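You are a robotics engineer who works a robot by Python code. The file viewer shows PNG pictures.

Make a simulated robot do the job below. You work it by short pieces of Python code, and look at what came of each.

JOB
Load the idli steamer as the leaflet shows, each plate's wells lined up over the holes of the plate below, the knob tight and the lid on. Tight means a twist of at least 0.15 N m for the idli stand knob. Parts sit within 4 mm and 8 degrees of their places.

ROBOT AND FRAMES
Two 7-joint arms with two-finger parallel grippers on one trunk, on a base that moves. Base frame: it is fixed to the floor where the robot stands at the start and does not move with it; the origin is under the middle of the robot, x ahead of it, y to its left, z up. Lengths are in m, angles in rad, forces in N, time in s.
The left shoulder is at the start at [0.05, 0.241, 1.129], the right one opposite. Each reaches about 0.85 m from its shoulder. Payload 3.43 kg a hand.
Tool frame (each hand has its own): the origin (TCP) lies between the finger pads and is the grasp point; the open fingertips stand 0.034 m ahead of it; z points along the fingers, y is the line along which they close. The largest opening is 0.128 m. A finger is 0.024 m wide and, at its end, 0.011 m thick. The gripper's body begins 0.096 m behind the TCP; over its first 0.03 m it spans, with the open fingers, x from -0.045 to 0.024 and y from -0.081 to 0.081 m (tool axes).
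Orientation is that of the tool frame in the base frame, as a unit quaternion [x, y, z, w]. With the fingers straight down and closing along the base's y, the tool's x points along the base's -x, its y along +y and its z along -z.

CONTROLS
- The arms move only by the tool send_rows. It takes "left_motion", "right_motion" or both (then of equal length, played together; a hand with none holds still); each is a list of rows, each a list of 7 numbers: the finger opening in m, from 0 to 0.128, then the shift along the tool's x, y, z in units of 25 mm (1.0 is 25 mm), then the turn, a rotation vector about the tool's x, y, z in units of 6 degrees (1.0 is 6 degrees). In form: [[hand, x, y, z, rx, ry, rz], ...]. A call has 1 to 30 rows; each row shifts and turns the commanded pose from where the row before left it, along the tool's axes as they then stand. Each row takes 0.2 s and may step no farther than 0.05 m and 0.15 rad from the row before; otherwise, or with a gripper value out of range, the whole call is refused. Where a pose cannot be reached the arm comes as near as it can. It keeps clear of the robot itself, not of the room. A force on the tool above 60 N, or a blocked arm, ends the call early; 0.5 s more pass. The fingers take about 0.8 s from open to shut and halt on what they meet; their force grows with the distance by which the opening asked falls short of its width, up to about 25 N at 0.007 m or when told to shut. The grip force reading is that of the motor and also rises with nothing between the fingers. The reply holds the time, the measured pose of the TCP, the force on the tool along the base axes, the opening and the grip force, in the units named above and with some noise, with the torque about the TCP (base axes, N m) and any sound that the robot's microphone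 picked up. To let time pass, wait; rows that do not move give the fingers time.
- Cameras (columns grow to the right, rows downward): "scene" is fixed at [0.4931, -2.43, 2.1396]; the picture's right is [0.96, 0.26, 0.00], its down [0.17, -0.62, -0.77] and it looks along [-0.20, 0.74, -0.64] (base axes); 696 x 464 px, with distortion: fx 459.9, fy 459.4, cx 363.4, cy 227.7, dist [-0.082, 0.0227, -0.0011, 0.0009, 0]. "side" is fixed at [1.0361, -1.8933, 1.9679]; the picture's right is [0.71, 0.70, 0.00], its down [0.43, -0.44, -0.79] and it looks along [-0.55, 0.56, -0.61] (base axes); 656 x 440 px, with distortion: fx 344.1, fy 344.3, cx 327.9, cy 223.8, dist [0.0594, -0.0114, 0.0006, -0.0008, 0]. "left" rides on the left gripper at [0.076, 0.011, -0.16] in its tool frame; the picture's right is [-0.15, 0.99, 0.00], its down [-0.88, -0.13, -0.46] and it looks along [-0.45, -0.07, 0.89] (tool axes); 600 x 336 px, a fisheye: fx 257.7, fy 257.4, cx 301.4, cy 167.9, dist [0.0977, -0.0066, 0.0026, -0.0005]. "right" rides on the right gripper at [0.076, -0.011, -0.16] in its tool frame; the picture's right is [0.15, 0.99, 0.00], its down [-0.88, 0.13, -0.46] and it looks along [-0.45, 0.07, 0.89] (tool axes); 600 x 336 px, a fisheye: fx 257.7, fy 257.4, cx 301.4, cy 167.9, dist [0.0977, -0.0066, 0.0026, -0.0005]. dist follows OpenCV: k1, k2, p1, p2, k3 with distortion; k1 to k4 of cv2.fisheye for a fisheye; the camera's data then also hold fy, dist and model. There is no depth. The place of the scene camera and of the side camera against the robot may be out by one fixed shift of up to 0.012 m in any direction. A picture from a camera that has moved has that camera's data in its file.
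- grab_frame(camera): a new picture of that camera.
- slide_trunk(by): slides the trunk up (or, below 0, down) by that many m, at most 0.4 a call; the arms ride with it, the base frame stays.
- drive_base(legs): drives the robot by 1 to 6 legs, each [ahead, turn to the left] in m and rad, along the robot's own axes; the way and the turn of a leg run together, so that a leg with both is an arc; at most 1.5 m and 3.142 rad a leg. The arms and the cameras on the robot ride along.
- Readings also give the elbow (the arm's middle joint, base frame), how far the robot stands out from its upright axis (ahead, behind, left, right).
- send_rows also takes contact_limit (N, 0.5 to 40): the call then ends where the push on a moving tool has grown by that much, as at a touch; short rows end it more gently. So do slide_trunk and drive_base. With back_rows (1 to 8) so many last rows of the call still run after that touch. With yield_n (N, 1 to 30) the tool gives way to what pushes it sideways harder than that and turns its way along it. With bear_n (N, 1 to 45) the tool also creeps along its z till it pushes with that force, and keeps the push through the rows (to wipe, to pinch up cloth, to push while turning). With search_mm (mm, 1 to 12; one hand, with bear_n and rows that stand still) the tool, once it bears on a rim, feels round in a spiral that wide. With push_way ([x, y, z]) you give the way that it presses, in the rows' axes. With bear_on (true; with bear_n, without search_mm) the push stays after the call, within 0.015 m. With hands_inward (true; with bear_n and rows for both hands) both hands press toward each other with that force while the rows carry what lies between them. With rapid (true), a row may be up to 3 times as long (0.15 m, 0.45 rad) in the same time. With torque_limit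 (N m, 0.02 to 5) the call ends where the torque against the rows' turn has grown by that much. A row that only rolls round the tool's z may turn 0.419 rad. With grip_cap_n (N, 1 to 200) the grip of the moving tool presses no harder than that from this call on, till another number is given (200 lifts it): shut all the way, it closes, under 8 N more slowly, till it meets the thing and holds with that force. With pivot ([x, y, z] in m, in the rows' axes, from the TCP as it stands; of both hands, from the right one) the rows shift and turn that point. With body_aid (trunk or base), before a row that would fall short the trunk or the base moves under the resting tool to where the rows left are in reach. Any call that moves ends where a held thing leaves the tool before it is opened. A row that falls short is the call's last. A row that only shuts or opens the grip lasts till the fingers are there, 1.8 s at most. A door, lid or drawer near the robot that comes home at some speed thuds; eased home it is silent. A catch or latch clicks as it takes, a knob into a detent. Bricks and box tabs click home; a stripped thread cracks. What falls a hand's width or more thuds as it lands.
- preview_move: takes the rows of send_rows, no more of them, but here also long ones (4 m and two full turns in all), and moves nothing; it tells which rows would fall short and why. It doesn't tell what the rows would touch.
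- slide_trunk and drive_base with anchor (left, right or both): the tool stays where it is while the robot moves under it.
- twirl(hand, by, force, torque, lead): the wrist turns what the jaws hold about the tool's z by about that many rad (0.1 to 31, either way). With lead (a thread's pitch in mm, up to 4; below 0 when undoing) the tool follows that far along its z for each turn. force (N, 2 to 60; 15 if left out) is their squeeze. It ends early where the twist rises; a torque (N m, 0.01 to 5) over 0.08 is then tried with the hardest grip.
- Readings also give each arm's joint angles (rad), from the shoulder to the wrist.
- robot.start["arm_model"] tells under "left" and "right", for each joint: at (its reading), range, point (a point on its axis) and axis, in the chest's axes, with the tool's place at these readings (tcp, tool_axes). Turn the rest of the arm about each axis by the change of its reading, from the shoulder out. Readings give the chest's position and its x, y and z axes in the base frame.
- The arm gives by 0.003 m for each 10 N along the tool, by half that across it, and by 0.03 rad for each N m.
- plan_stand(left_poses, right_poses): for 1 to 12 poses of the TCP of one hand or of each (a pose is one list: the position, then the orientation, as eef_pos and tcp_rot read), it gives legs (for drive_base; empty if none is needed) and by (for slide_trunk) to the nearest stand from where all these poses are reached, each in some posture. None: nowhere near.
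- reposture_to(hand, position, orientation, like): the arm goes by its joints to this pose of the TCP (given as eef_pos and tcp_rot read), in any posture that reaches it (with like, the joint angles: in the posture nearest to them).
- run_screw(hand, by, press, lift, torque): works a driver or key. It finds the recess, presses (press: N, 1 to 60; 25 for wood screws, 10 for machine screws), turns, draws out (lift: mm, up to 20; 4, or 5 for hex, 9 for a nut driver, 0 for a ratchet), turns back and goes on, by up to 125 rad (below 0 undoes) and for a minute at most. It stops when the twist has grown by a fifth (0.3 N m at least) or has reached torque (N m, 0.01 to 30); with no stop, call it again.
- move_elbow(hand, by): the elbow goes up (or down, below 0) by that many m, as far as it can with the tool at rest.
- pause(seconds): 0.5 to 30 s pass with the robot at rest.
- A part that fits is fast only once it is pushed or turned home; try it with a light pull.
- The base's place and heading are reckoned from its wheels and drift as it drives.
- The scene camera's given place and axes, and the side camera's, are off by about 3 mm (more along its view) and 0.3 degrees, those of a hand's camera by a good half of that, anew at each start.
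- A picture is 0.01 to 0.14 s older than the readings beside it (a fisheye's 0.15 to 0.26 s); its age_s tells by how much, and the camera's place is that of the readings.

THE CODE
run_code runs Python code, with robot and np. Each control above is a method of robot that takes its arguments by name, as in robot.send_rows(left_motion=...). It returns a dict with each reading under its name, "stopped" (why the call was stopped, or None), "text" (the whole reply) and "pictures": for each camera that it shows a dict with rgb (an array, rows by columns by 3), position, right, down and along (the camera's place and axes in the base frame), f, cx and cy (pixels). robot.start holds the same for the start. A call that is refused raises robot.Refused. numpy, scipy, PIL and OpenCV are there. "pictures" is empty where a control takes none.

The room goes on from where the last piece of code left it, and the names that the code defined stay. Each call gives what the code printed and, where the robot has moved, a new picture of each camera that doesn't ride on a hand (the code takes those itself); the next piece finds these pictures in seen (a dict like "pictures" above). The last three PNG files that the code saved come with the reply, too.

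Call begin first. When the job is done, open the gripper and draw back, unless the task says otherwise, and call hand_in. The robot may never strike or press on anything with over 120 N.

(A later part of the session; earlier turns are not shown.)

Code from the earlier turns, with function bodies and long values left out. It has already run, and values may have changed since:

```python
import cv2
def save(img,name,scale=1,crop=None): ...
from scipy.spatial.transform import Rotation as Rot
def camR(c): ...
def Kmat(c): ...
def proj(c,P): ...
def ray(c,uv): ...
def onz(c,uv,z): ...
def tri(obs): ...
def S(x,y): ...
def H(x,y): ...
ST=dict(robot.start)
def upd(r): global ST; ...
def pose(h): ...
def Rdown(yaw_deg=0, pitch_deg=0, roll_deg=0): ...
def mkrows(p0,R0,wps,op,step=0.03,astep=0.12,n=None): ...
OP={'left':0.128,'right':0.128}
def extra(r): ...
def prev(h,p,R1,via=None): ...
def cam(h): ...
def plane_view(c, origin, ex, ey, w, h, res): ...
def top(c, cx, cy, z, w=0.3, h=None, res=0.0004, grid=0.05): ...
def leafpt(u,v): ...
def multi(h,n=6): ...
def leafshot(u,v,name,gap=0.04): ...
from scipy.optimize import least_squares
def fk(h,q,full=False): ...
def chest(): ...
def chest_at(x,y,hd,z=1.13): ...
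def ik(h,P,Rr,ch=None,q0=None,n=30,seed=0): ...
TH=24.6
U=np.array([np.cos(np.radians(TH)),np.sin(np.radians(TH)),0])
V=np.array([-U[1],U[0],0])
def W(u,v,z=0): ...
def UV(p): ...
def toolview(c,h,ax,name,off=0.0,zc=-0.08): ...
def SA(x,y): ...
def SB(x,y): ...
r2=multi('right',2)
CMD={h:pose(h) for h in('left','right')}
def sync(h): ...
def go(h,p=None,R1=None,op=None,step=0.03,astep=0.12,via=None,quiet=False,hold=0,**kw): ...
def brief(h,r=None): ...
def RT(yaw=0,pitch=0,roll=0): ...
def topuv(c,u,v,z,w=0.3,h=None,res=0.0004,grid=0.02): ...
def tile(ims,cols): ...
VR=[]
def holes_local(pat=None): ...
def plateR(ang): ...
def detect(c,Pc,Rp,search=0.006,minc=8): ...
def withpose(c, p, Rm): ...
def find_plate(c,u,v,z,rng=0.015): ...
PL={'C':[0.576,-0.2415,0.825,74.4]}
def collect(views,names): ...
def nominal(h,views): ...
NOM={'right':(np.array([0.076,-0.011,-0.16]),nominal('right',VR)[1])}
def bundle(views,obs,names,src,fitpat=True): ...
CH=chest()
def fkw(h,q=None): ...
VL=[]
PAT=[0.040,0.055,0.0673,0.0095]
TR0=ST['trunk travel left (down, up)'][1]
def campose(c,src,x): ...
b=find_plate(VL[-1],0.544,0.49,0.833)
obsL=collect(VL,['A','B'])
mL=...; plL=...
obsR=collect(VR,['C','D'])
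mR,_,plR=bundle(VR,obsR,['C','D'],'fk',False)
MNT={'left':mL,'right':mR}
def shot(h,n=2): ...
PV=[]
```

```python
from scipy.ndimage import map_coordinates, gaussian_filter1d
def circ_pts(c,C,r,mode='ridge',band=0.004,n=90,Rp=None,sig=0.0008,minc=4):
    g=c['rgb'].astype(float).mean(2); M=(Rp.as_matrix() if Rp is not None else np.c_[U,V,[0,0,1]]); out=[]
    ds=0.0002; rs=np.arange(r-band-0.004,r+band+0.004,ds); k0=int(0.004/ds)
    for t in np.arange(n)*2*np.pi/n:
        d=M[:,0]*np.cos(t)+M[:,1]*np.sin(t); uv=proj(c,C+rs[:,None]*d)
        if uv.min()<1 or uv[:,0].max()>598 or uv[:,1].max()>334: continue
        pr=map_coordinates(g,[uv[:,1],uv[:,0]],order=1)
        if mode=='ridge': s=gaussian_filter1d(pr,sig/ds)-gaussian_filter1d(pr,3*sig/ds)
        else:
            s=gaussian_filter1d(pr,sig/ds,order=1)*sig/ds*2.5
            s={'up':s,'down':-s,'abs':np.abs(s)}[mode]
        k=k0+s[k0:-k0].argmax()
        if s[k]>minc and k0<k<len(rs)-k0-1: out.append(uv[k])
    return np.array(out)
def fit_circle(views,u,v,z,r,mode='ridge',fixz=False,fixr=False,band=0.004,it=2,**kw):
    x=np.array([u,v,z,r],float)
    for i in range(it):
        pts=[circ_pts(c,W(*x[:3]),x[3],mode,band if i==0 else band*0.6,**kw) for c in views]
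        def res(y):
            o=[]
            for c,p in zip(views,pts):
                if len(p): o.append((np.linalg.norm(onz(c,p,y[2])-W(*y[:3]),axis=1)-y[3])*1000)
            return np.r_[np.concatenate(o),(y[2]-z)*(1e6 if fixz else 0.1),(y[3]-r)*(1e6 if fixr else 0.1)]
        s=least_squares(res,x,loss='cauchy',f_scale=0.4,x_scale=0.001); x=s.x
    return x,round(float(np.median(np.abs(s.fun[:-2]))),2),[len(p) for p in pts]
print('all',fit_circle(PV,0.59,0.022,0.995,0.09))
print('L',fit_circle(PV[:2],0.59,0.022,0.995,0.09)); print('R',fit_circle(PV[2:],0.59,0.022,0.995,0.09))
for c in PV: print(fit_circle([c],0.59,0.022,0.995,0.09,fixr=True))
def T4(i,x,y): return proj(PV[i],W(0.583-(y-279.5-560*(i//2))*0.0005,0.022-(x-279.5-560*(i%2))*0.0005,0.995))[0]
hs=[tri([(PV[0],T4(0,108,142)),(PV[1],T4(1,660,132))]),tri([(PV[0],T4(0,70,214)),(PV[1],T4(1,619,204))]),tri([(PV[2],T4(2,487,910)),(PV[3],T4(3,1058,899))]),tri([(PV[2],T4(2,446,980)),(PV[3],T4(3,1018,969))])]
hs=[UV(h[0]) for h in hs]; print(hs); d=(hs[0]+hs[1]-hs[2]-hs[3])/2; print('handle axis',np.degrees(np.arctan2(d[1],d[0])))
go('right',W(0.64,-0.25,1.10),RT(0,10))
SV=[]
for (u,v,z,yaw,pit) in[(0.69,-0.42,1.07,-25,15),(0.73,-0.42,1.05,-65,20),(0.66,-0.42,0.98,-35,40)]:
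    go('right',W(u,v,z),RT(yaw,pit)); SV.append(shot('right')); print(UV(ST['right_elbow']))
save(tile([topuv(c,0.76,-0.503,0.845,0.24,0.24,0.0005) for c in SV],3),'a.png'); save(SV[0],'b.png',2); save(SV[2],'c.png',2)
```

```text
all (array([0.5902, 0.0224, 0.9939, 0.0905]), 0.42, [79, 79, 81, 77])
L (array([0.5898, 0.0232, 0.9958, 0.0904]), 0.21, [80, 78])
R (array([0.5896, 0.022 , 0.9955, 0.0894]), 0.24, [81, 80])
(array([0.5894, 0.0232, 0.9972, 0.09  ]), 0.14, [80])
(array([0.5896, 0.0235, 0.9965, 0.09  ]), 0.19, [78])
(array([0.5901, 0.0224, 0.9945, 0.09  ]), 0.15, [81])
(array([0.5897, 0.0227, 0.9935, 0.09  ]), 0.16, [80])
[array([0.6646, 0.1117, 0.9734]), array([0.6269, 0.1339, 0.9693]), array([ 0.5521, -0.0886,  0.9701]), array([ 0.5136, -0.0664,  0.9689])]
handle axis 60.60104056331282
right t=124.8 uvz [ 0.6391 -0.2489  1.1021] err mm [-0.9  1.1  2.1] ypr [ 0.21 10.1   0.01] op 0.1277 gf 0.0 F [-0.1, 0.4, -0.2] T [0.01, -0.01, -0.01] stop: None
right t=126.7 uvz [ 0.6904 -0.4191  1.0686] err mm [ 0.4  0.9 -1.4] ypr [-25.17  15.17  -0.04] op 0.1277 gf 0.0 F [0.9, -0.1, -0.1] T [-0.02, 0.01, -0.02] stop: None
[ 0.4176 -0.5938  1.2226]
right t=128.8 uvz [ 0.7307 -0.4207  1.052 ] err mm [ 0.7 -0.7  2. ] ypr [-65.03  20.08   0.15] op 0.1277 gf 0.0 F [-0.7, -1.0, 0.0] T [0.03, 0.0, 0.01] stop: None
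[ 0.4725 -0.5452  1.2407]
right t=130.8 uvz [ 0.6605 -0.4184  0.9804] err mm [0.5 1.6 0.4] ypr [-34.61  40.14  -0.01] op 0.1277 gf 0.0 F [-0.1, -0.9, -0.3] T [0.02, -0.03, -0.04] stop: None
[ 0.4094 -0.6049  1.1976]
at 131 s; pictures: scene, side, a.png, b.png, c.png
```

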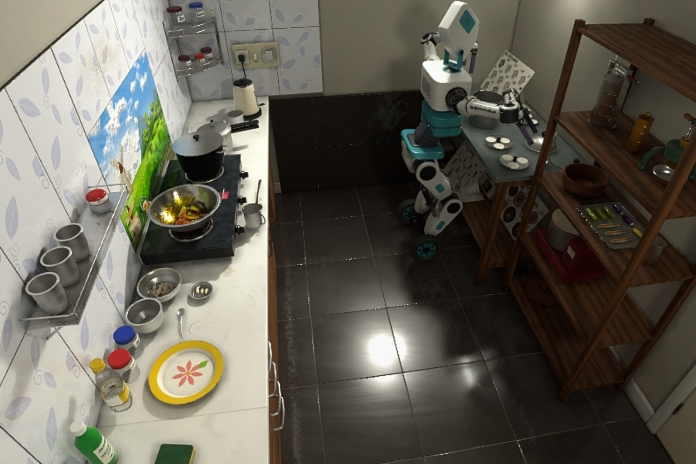

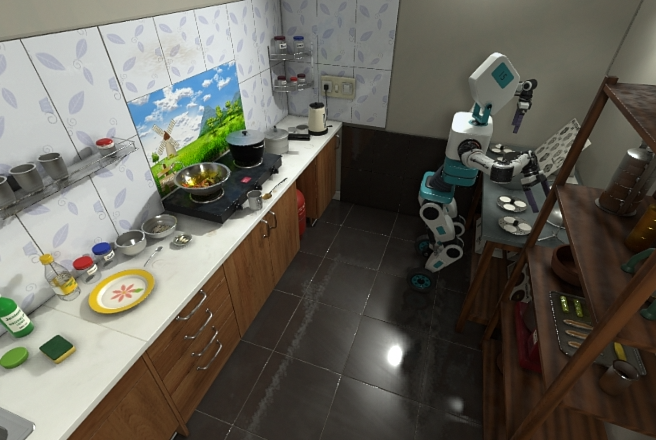

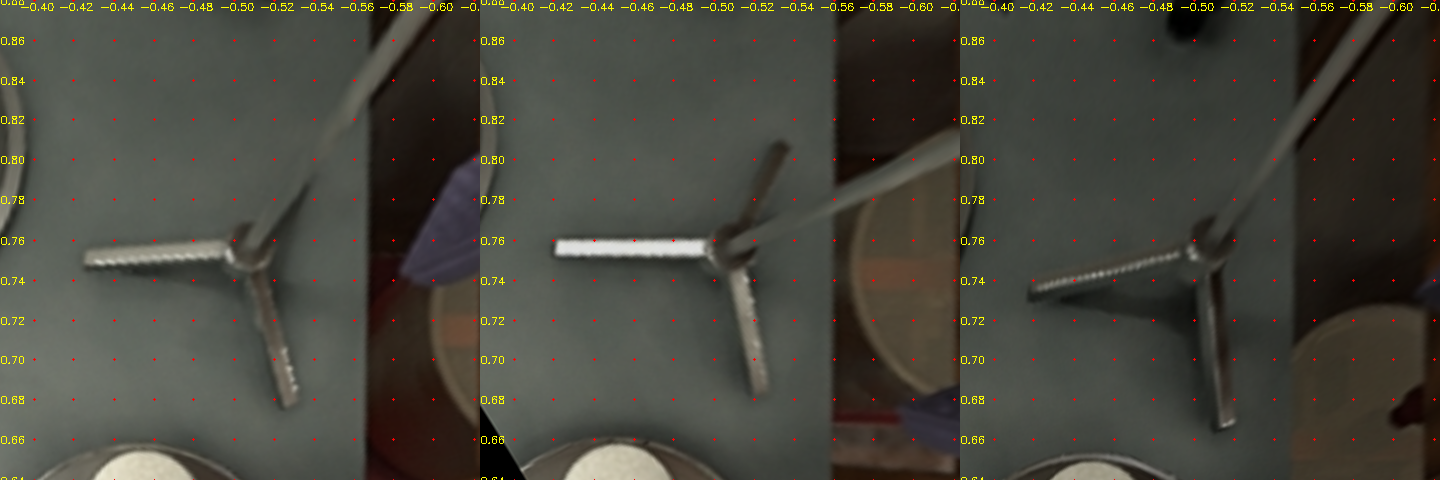

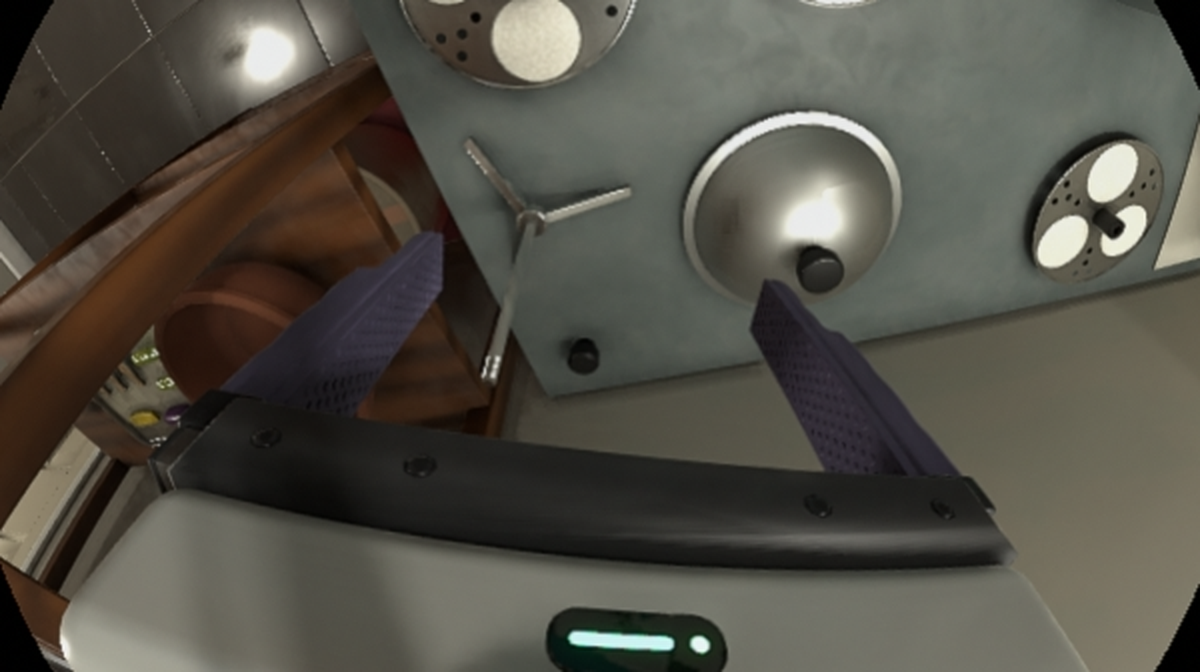

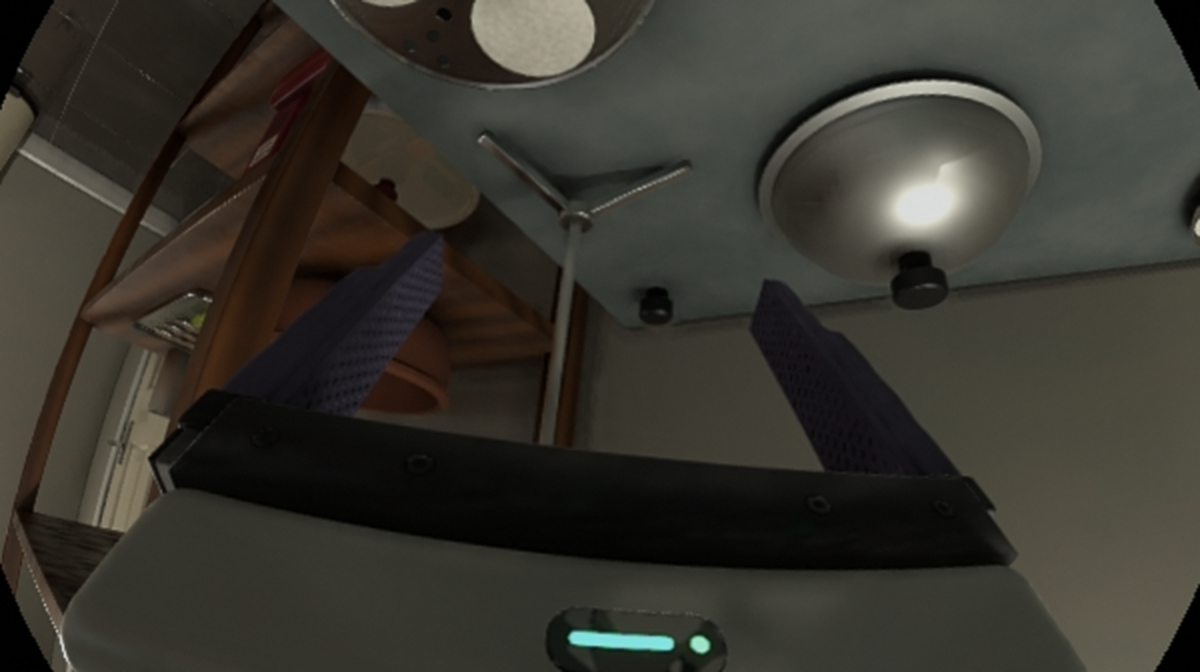

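```python
POT=np.array([0.5898,0.0226,0.9955]); HAX=60.6
def T3(i,x,y): return proj(SV[i],W(0.76-(y-239.5)*0.0005,-0.503-(x-239.5-480*i)*0.0005,0.845))[0]
def trip(name,o):
    P,e=tri(o); print(name,UV(P),e); return UV(P)
hub=trip('hub',[(SV[0],T3(0,250,251)),(SV[1],T3(1,731,249)),(SV[2],T3(2,1211,245))])
f1=trip('f1',[(SV[0],T3(0,86,258)),(SV[1],T3(1,556,247)),(SV[2],T3(2,1029,290))])
f2=trip('f2',[(SV[0],T3(0,293,406)),(SV[1],T3(1,761,392)),(SV[2],T3(2,1225,427))])
for f in(f1,f2): d=f-hub; print(np.degrees(np.arctan2(d[1],d[0])),np.hypot(d[0],d[1]))
def vview(c,u,v,z,w=0.08,h=0.08,res=0.0002,grid=0.01):
    # vertical plane through (u,v) facing the camera; columns: sideways offset
    P=W(u,v,z); d=P-c['position']; d[2]=0; d/=np.linalg.norm(d); e=np.array([d[1],-d[0],0])
    im=plane_view(c,P,e,[0,0,-1],w,h,res).copy(); ny,nx=im.shape[:2]
    for zz in np.arange(np.ceil((z-h/2)/grid),np.floor((z+h/2)/grid)+1)*grid:
        b=int(round((z-zz)/res+(ny-1)/2)); cv2.putText(im,'%.3f'%zz,(0,b+4),0,0.35,(255,255,0),1)
        for s in np.arange(-np.floor(w/2/grid),np.floor(w/2/grid)+1)*grid:
            cv2.drawMarker(im,(int(round(s/res+(nx-1)/2)),b),(255,0,0) if abs(s)>1e-6 else (0,255,0),cv2.MARKER_CROSS,3,1)
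    return im
def bright(im,g=0.6): return (255*(im/255.)**g).astype(np.uint8)
save(bright(tile([vview(c,hub[0],hub[1],0.925,0.12,0.24,0.0003) for c in SV],3)),'a.png')
kn=trip('knob top',[(SV[0],H(584,360)),(SV[2],H(656,314))])
ld=trip('lid knob top',[(SV[0],H(821,273)),(SV[2],H(920,294))])
save(bright(tile([vview(c,kn[0],kn[1],0.84,0.08,0.08,0.0002) for c in SV]+[vview(c,ld[0],ld[1],0.89,0.08,0.08,0.0002) for c in SV],3)),'b.png')
save(SV[1],'c.png',2)
```

```text
hub [ 0.7542 -0.5072  0.8472] [array([0.4, 0.5]), array([-0.2, -0.2]), array([-0.4, -0.2])]
f1 [ 0.7638 -0.4296  0.817 ] [array([ 0. , -0.1]), array([ 0.4, -0.5]), array([-0.7,  0.3])]
f2 [ 0.6849 -0.5408  0.8174] [array([0.4, 0.4]), array([ 0.1, -0.4]), array([-0.9,  0. ])]
82.91406515896469 0.07823686131394489
-154.15962375739167 0.07700356889157262
knob top [ 0.9162 -0.5165  0.84  ] [array([0., 0.]), array([-0.1, -0. ])]
lid knob top [ 0.8206 -0.3014  0.9012] [array([-0.1,  0. ]), array([0.1, 0. ])]
at 131 s; pictures: a.png, b.png, c.png
```

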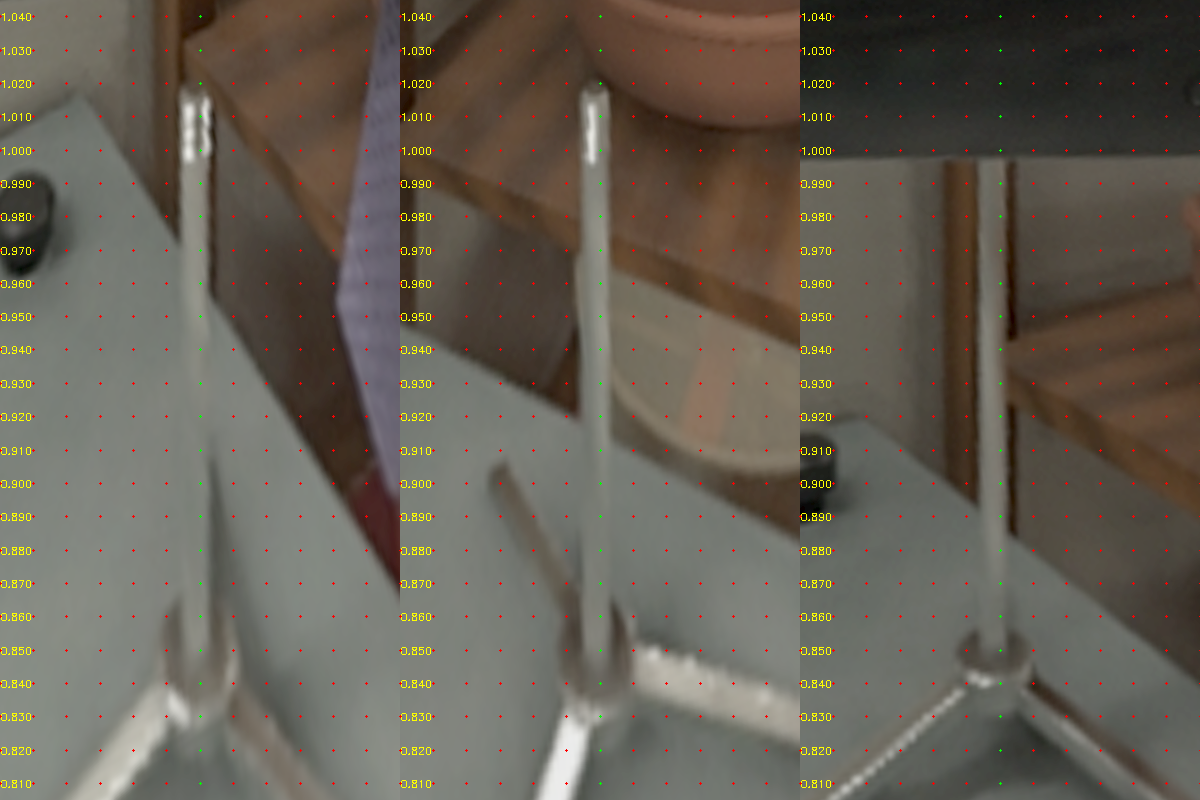

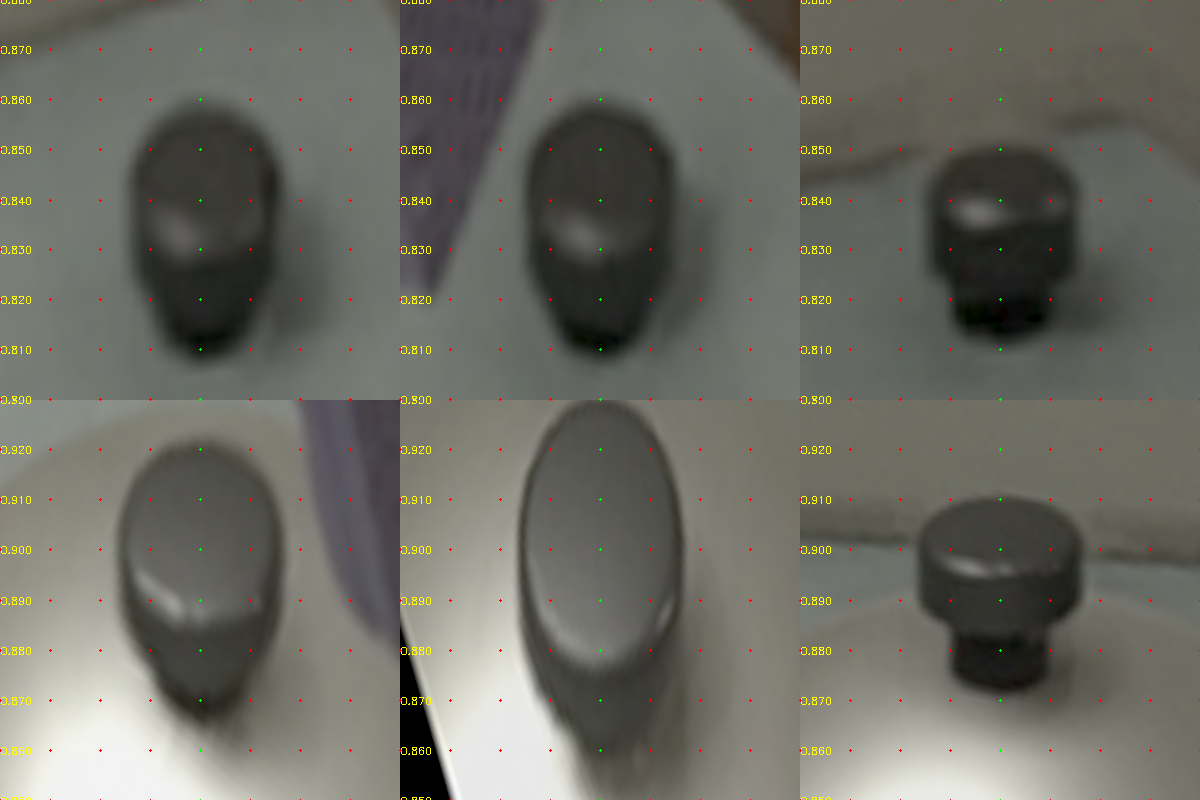

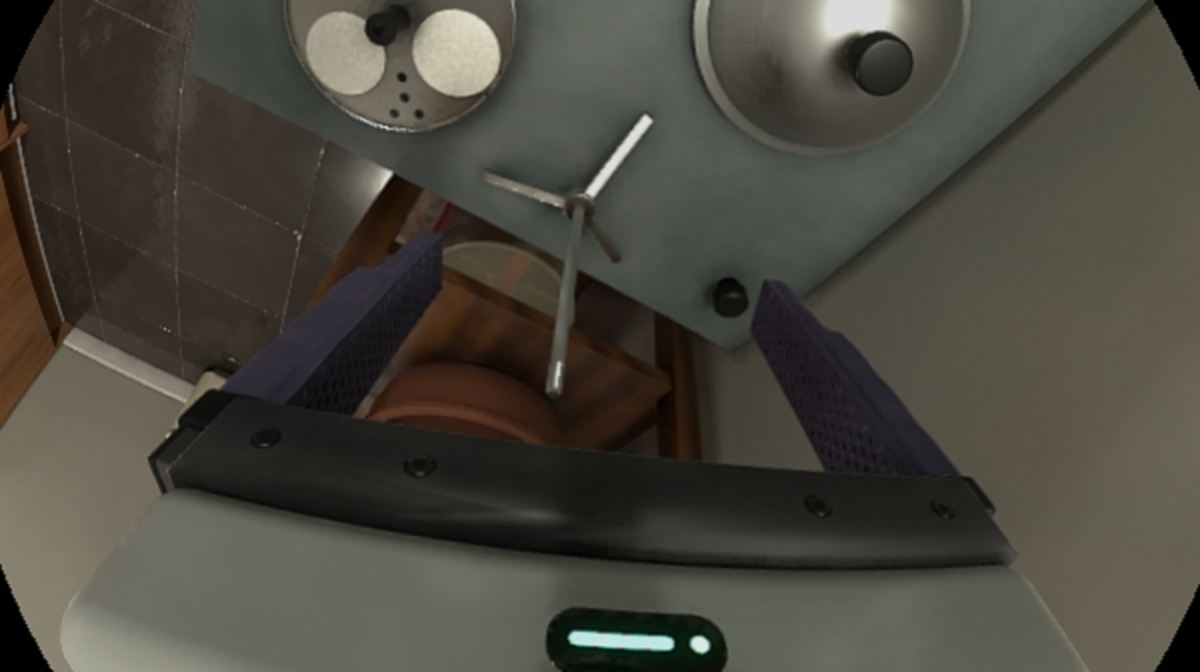

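```python
def az_line(c,uv):
    d=UV(ray(c,uv)[0]); o=UV(c['position']); return o[:2],d[:2]/np.linalg.norm(d[:2])
def isect(ls):
    A=np.zeros((2,2));b=np.zeros(2)
    for o,d in ls: M=np.eye(2)-np.outer(d,d); A+=M; b+=M@o
    return np.linalg.solve(A,b)
def at_v(c,uv,v):
    d=UV(ray(c,uv)[0]); o=UV(c['position']); return o+d*(v-o[1])/d[1]
print('post far edge',isect([az_line(SV[0],H(130,368)),az_line(SV[2],H(272,330)),az_line(r2,H(100,305))]))
print('post near edge',isect([az_line(SV[0],H(100,272)),az_line(SV[2],H(215,330)),az_line(r2,H(100,238))]))
print('board corner',UV(tri([(SV[1],H(668,383)),(SV[0],H(487,385))])[0]))
go('right',W(0.68,-0.40,1.08),RT(-35,5),op=0.05)
r=upd(robot.move_elbow(hand='right',by=0.12)); extra(r); print(UV(ST['right_elbow']),ST['right_joint angles']); brief('right')
def links(h):
    pts=fk(h,ST[h+'_joint angles'],True)[2]; return [UV(CH[1]@pts[i]+CH[0]) for i in(1,3,5)]
def postclear(h='right'):
    s,e,w=links(h); P=np.array([0.641,-0.618]); t=np.linspace(0,1,30)[:,None]
    seg=np.r_[s+(e-s)*t,e+(w-e)*t][:,:2]; print('elbow',e,'wrist',w,'axis to post centre %.3f'%np.linalg.norm(seg-P,axis=1).min())
postclear()
```

```text
post far edge [ 0.6475 -0.629 ]
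post near edge [ 0.6088 -0.6281]
board corner [ 0.9359 -0.6341  0.8396]
right t=133.1 uvz [ 0.6787 -0.4     1.0804] err mm [-1.3 -0.   0.4] ypr [-34.94   5.17   0.12] op 0.0497 gf 0.1 F [0.2, 0.3, -1.1] T [0.0, -0.02, 0.0] stop: None
   > right hand out of reach, approached as far as the arm can: row 1
   > stops so far: 1
[ 0.3937 -0.5253  1.3432] [2.697, 0.717, -2.559, 1.71, 2.231, -1.407, 1.147]
right t=134.5 uvz [ 0.6789 -0.3999  1.0805] err mm [-1.1  0.1  0.5] ypr [-34.94   5.06  -0.  ] op 0.0497 gf 0.1 F [0.1, -0.6, -0.1] T [0.01, -0.02, -0.03] stop: None
elbow [ 0.3967 -0.5264  1.3385] wrist [ 0.6628 -0.3887  1.3139] axis to post centre 0.194
at 134 s; pictures: scene, side
```

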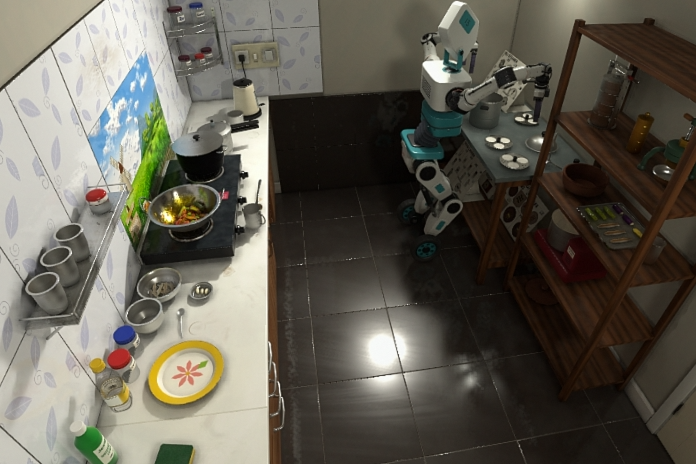

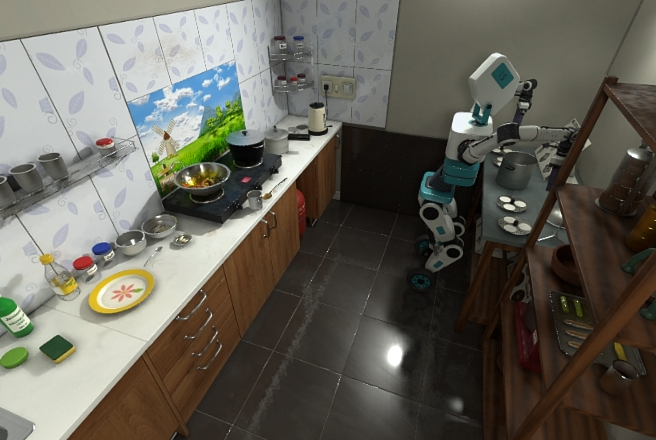

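```python
go('right',W(0.72,-0.46,1.07),RT(-35,0)); postclear()
go('right',W(0.7552,-0.506,1.065),RT(-35,0)); postclear()
c=shot('right'); SV.append(c); print(UV(c['fk'][0]))
save(c,'a.png',2); save(bright(tile([topuv(c,0.7552,-0.506,z,0.2,0.2,0.0004) for z in(0.817,0.847)]+[topuv(c,0.7552,-0.506,1.017,0.1,0.1,0.0002,0.01)],3)),'b.png')
```

```text
right t=135.5 uvz [ 0.7191 -0.4585  1.0699] err mm [-0.9  1.5 -0.1] ypr [-34.81  -0.01   0.11] op 0.0497 gf 0.1 F [-0.3, -0.5, -0.2] T [-0.03, -0.01, -0.02] stop: None
elbow [ 0.4307 -0.5459  1.2927] wrist [ 0.7185 -0.4597  1.3041] axis to post centre 0.130
right t=136.3 uvz [ 0.7546 -0.5047  1.0659] err mm [-0.6  1.3  0.9] ypr [-34.81  -0.01   0.11] op 0.0497 gf 0.1 F [-1.1, 0.8, 0.4] T [0.01, -0.01, 0.02] stop: None
elbow [ 0.4596 -0.5467  1.259 ] wrist [ 0.7544 -0.5059  1.3017] axis to post centre 0.096
[ 0.7546 -0.5043  1.0662]
at 137 s; pictures: scene, side, a.png, b.png
```

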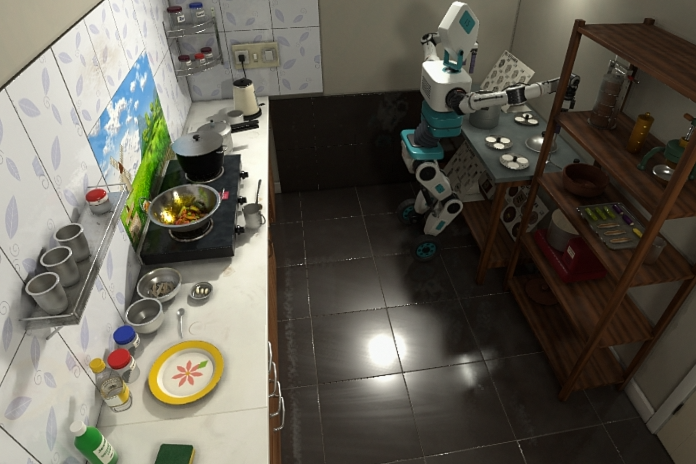

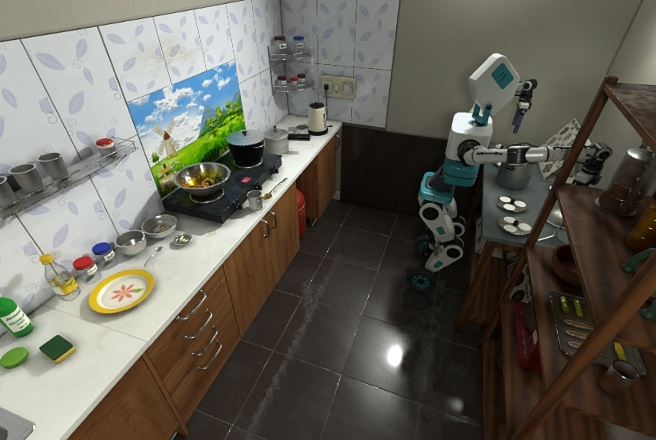

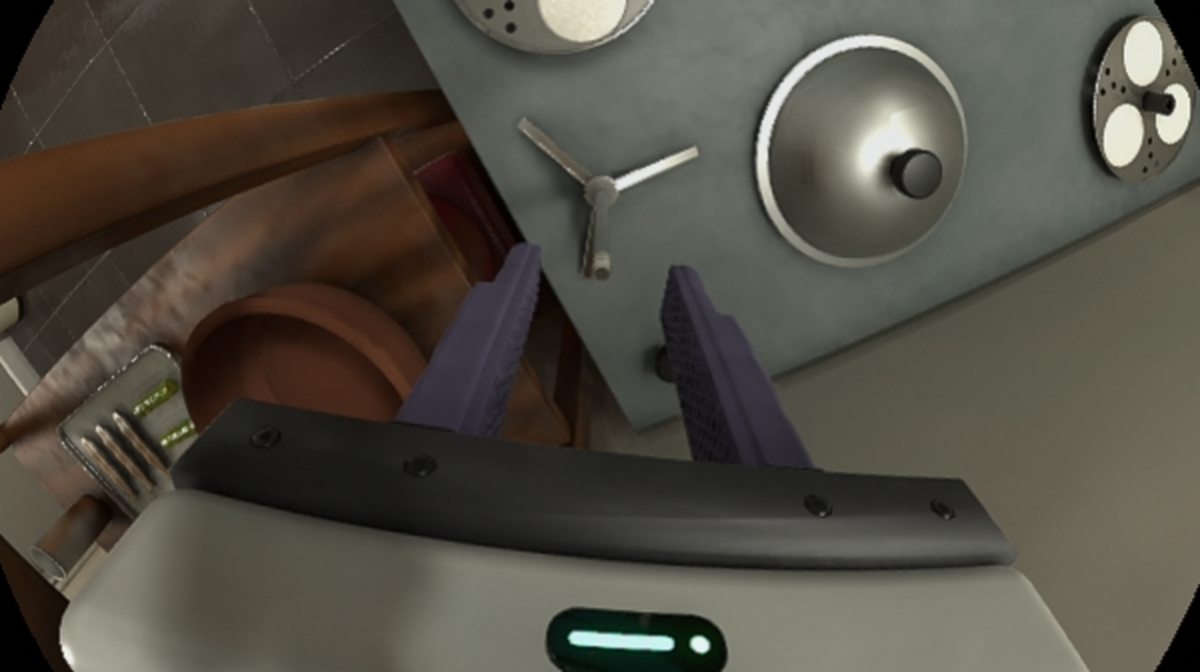

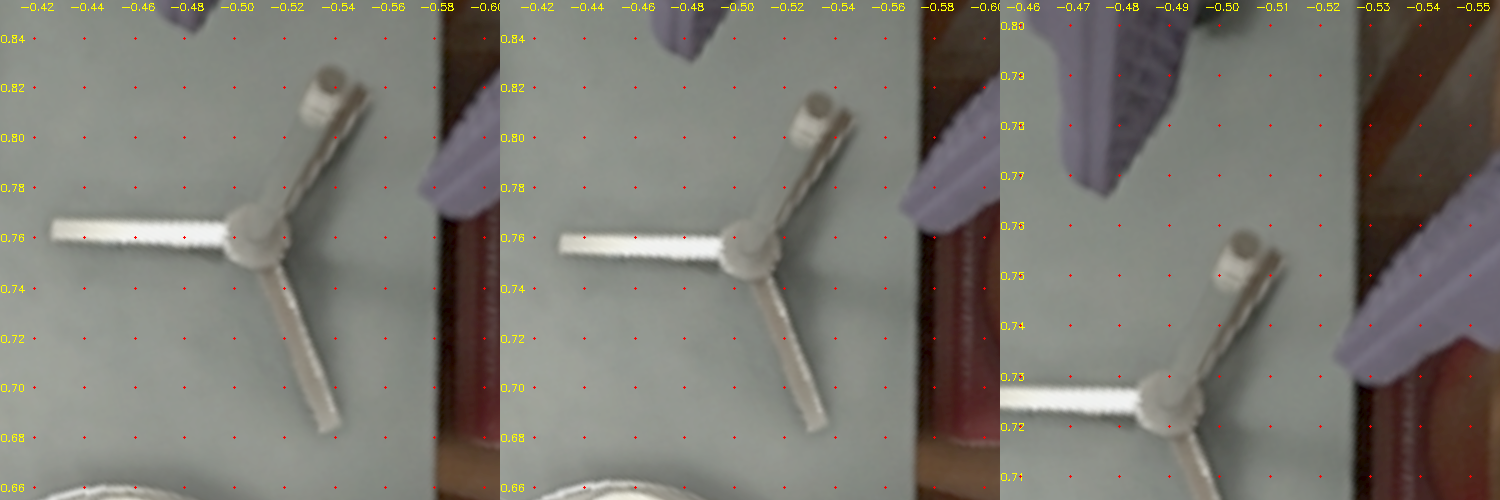

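```python
def grip(h,op,n=3,**kw):
    OP[h]=op; r=upd(robot.send_rows(**{h+'_motion':[[op,0,0,0,0,0,0]]*n},**kw)); extra2(r); brief(h); return r
def extra2(r):
    for ln in r['text'].split('\n'):
        k=ln.split(':')[0]
        if k not in robot.start and 'joints allow' not in ln and k!='stops so far': print('   >',ln)
def fmean(h,s=1.0):
    r=upd(robot.pause(seconds=s)); extra2(r); return np.round(UV(ST[h+'_ft_force']),2),np.round(UV(ST[h+'_ft_torque']),3)
go('right',W(0.7558,-0.5065,0.997),RT(-35,0),op=0.03,step=0.012); postclear()
print(fmean('right'),UV(fkw('right')[0]))
grip('right',0.0,5); print(fmean('right')); G0=fkw('right')
ca=shot('right')
go('right',W(0.7558,-0.5065,1.03),step=0.008); print(fmean('right'))
c=shot('right'); save(c,'a.png',2)
dz=c['fk'][0][2]-G0[0][2]; uvc=UV(c['fk'][0]); print(uvc,dz)
save(bright(tile([topuv(ca,uvc[0],uvc[1],0.847,0.2,0.2,0.0004),topuv(c,uvc[0],uvc[1],0.847+dz,0.2,0.2,0.0004),topuv(c,uvc[0],uvc[1],0.817+dz,0.2,0.2,0.0004)],3)),'b.png')
```

```text
right t=138.4 uvz [ 0.7565 -0.5069  0.9965] err mm [ 0.7 -0.4 -0.5] ypr [-34.93   0.23   0.02] op 0.0297 gf 0.2 F [0.5, -0.9, 0.8] T [0.01, 0.02, 0.03] stop: None
elbow [ 0.4593 -0.5633  1.2269] wrist [ 0.7545 -0.5069  1.2332] axis to post centre 0.088
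   > left_mean force: [-0.22, 0.08, -0.13]
   > right_mean force: [-0.08, -0.05, 0.06]
(array([ 0.39, -1.06, -0.1 ]), array([ 0.032, -0.026,  0.03 ])) [ 0.7553 -0.5071  0.9974]
   > left_mean force: [-0.12, -0.07, 0.07]
   > right_mean force: [-0.21, 0.33, 0.11]
right t=140.9 uvz [ 0.7565 -0.5069  0.9967] err mm [ 0.7 -0.4 -0.3] ypr [-34.93   0.33   0.15] op 0.0075 gf 25.0 F [-1.3, 0.7, -0.2] T [0.03, -0.02, -0.01] stop: None
   > left_mean force: [-0.18, -0.18, 0.02]
   > right_mean force: [-0.84, 0.17, 0.17]
(array([-0.29,  0.57,  0.6 ]), array([-0.017, -0.014,  0.02 ]))
right t=143.9 uvz [ 0.7555 -0.507   1.0305] err mm [-0.3 -0.5  0.5] ypr [-34.93   0.22   0.13] op 0.0075 gf 24.5 F [0.6, 0.7, -1.9] T [-0.02, 0.03, -0.02] stop: None
   > left_mean force: [-0.14, -0.19, 0.22]
   > right_mean force: [0.01, 0.06, -1.87]
(array([-0.24,  0.44, -2.3 ]), array([-0.001,  0.022, -0.02 ]))
[ 0.7554 -0.5069  1.0299] 0.032611456223496926
at 145 s; pictures: scene, side, a.png, b.png
```

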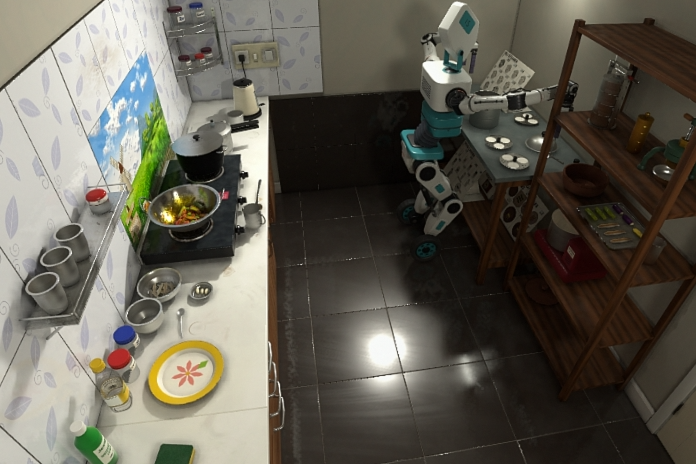

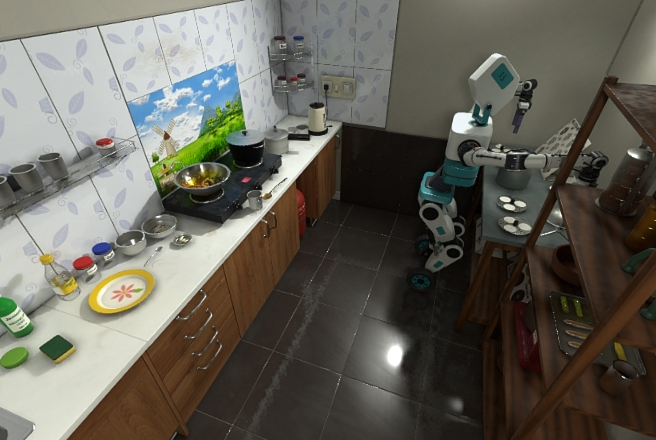

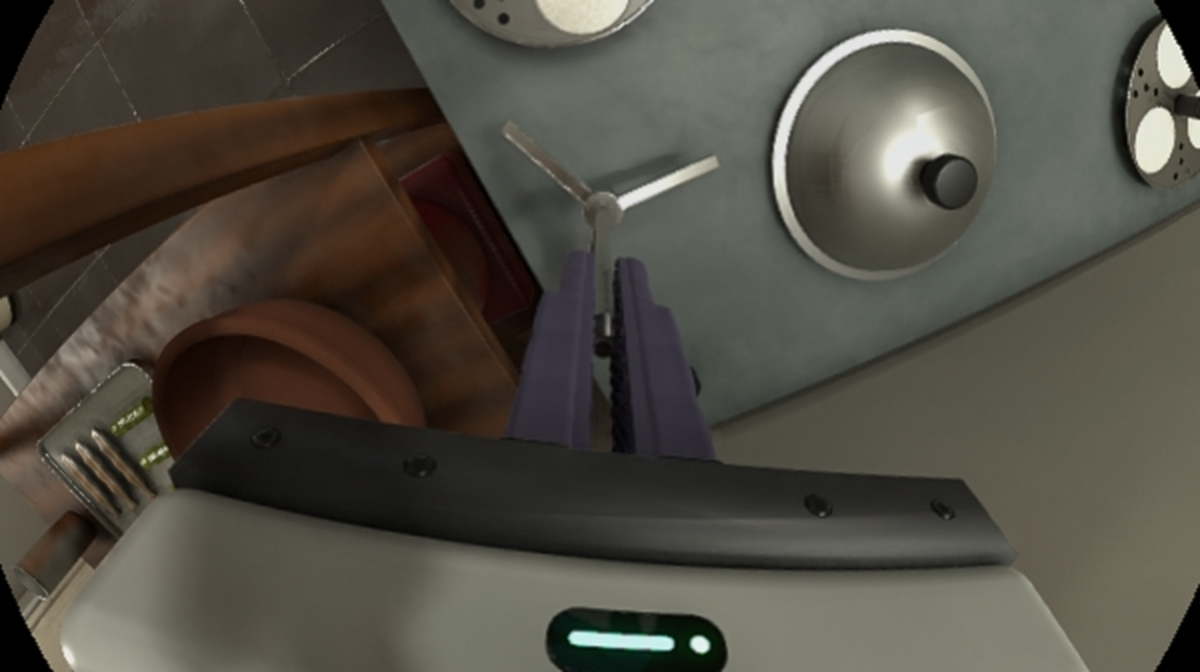

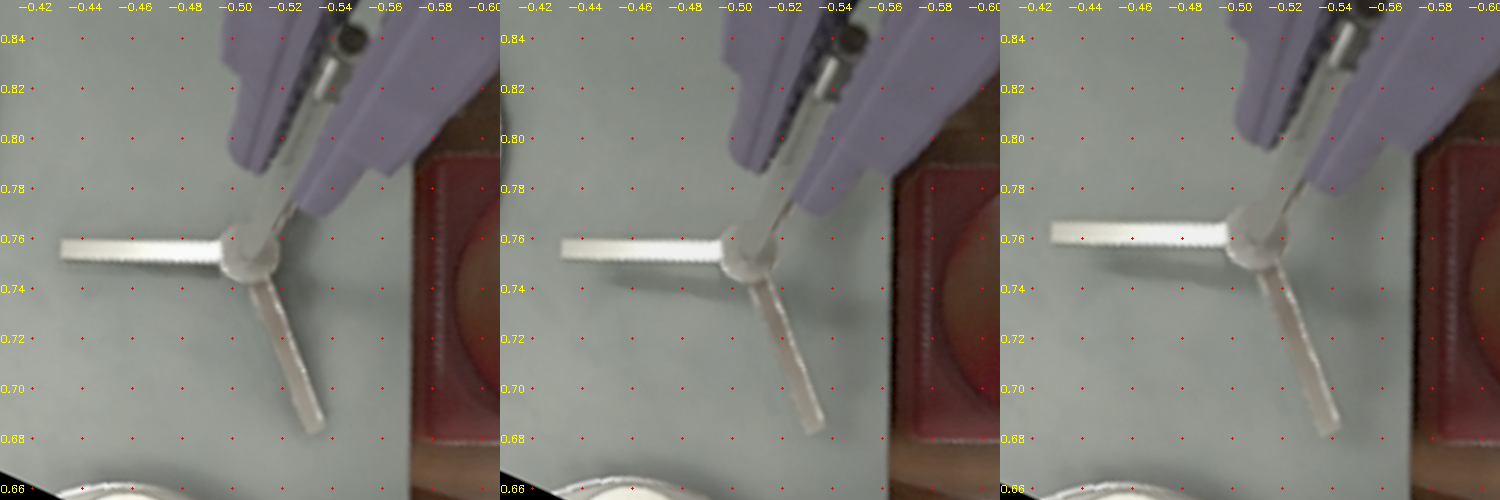

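```python
def fmean(h,s=1.0):
    r=upd(robot.pause(seconds=s)); return np.round(UV(r[h+'_mean force']),2),np.round(UV(ST[h+'_ft_torque']),3)
def extra2(r):
    for ln in r['text'].split('\n'):
        k=ln.split(':')[0]
        if k not in robot.start and 'joints allow' not in ln and k!='stops so far' and 'mean force' not in k: print('   >',ln)
go('right',W(0.70,-0.42,1.10),RT(-35,0),via=[(W(0.7558,-0.5065,1.06),None)],step=0.015); postclear()
prev('right',W(POT[0],POT[1],1.195),RT(-28.4),via=[(W(0.60,-0.20,1.195),RT(-28.4))])
print(ST['right_joint angles'],ST['trunk travel left (down, up)'])
```

```text
right t=147.7 uvz [ 0.7011 -0.4203  1.1015] err mm [ 1.1 -0.3  1.5] ypr [-34.93   0.33   0.15] op 0.0075 gf 25.5 F [-0.2, 0.0, -2.6] T [0.03, 0.02, 0.03] stop: None
elbow [ 0.4394 -0.5563  1.2688] wrist [ 0.6993 -0.4207  1.3355] axis to post centre 0.148
every row is in reach
[2.328, 0.869, -2.023, 1.48, 2.018, -1.763, 1.15] [-0.301, 0.1]
at 148 s; pictures: scene, side
```

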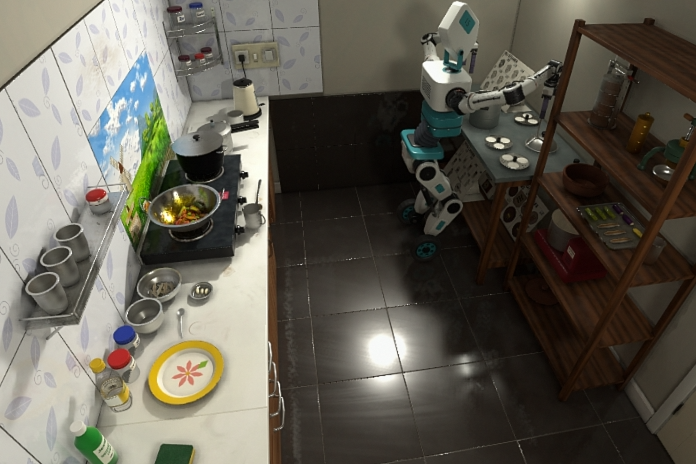

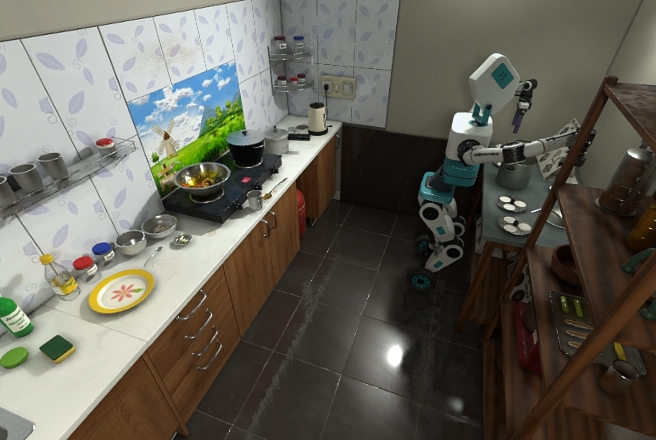

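```python
go('right',W(0.60,-0.20,1.198),RT(-28.4),step=0.018); print(ST['right_joint angles'],ST['trunk travel left (down, up)'])
go('right',W(POT[0],POT[1],1.198),RT(-28.4),step=0.018); print(ST['right_joint angles'],ST['trunk travel left (down, up)'])
c=shot('right'); save(c,'a.png',2); t=UV(c['fk'][0]); print(t,fmean('right'))
print(fit_circle([c],*POT,0.09,fixr=True))
save(bright(tile([topuv(c,POT[0],POT[1],t[2]-0.15,0.24,0.24,0.0004),topuv(c,POT[0],POT[1],t[2]-0.18,0.24,0.24,0.0004)],2)),'b.png')
```

```text
right t=151.2 uvz [ 0.5996 -0.1985  1.196 ] err mm [-0.4  1.5 -2. ] ypr [-28.5    0.11   0.  ] op 0.0075 gf 24.6 F [0.2, -0.3, -1.8] T [0.01, 0.0, 0.0] stop: None
[2.501, 0.459, -1.808, 1.567, 2.393, -1.778, 1.59] [-0.301, 0.1]
right t=154.3 uvz [0.5897 0.0229 1.1974] err mm [-0.1  0.3 -0.6] ypr [-28.5    0.11   0.  ] op 0.0075 gf 24.8 F [-0.8, -0.6, -2.9] T [0.01, 0.04, 0.0] stop: None
[2.447, -0.223, -1.745, 0.958, 2.478, -1.775, 1.696] [-0.301, 0.1]
[0.5901 0.0234 1.1954] (array([-0.33, -0.07, -1.8 ]), array([0.004, 0.009, 0.01 ]))
(array([0.5897, 0.0228, 0.9942, 0.09  ]), 0.16, [76])
at 156 s; pictures: scene, side, a.png, b.png
```

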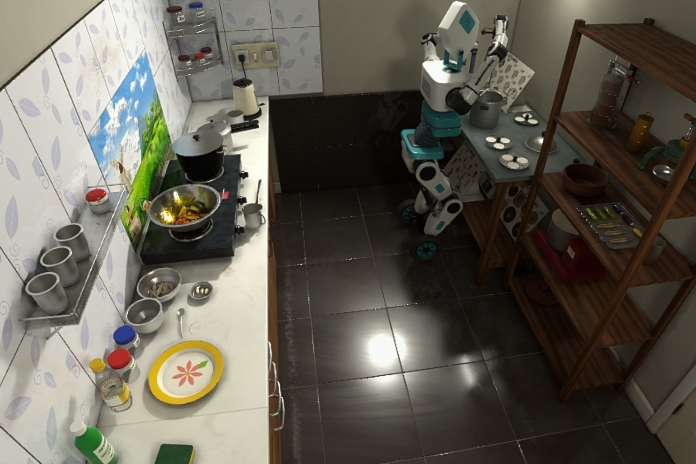

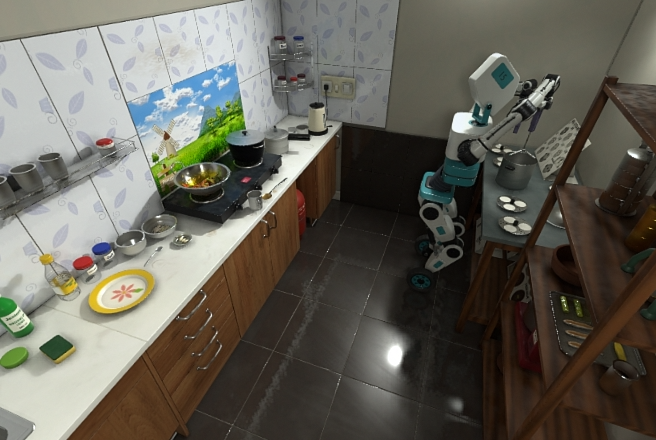

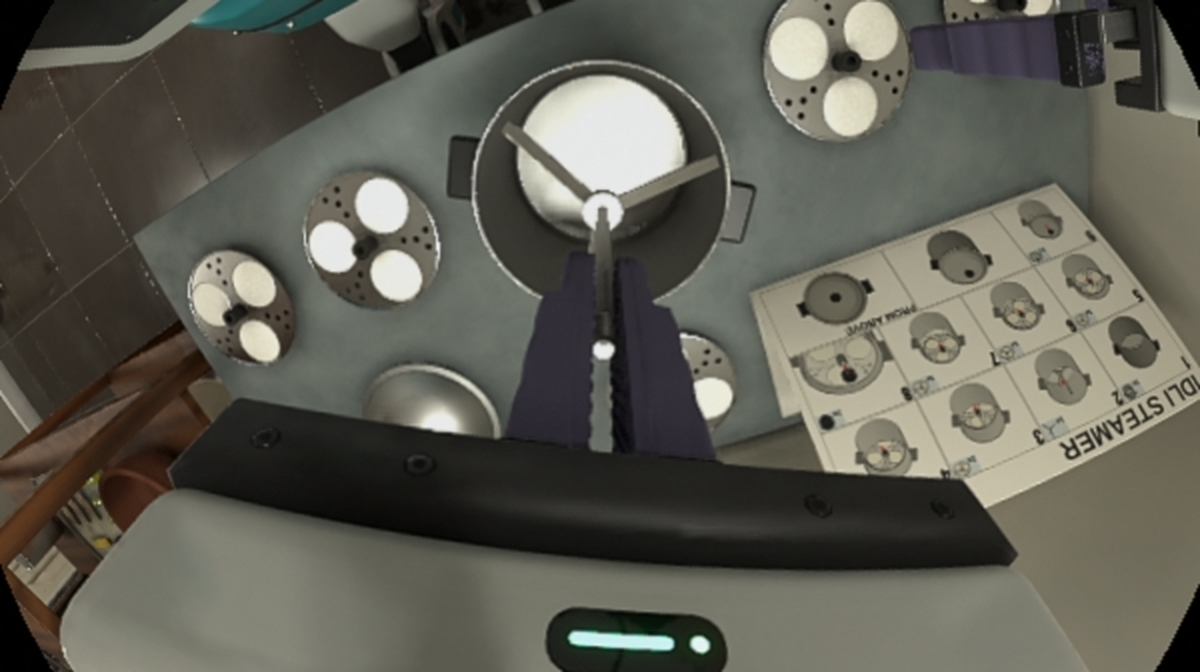

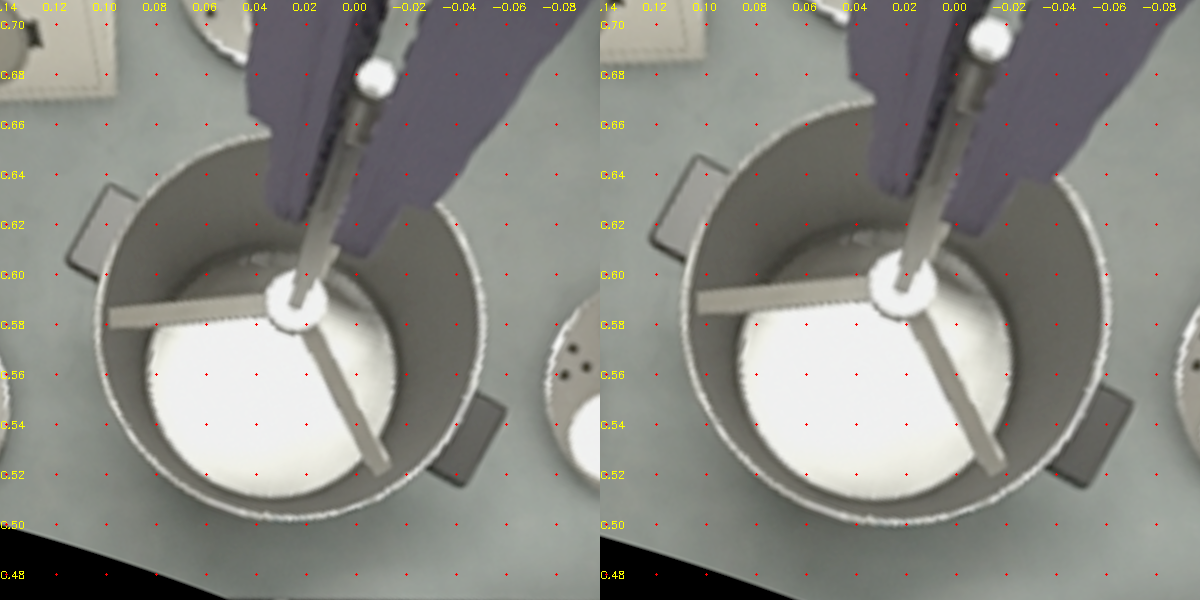

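```python
go('right',W(POT[0],POT[1],1.012),RT(-28.4),step=0.01,contact_limit=3)
c=shot('right'); save(c,'a.png',2); t=UV(c['fk'][0]); print(t,fmean('right'))
print(fit_circle([c],*POT,0.09,fixr=True))
save(bright(tile([topuv(c,POT[0],POT[1],t[2]-0.15,0.24,0.24,0.0004),topuv(c,POT[0],POT[1],t[2]-0.18,0.24,0.24,0.0004)],2)),'b.png')
```

```text
right t=163.6 uvz [0.5915 0.0226 1.0096] err mm [ 1.7  0.  -2.4] ypr [-28.5    0.11   0.  ] op 0.0075 gf 25.4 F [-0.4, -1.0, -2.3] T [0.01, -0.03, -0.02] stop: None
[0.5903 0.0226 1.0087] (array([ 0.11, -0.02, -1.94]), array([-0.017, -0.036,  0.   ]))
(array([0.5895, 0.0238, 0.9925, 0.09  ]), 0.04, [69])
at 165 s; pictures: scene, side, a.png, b.png
```

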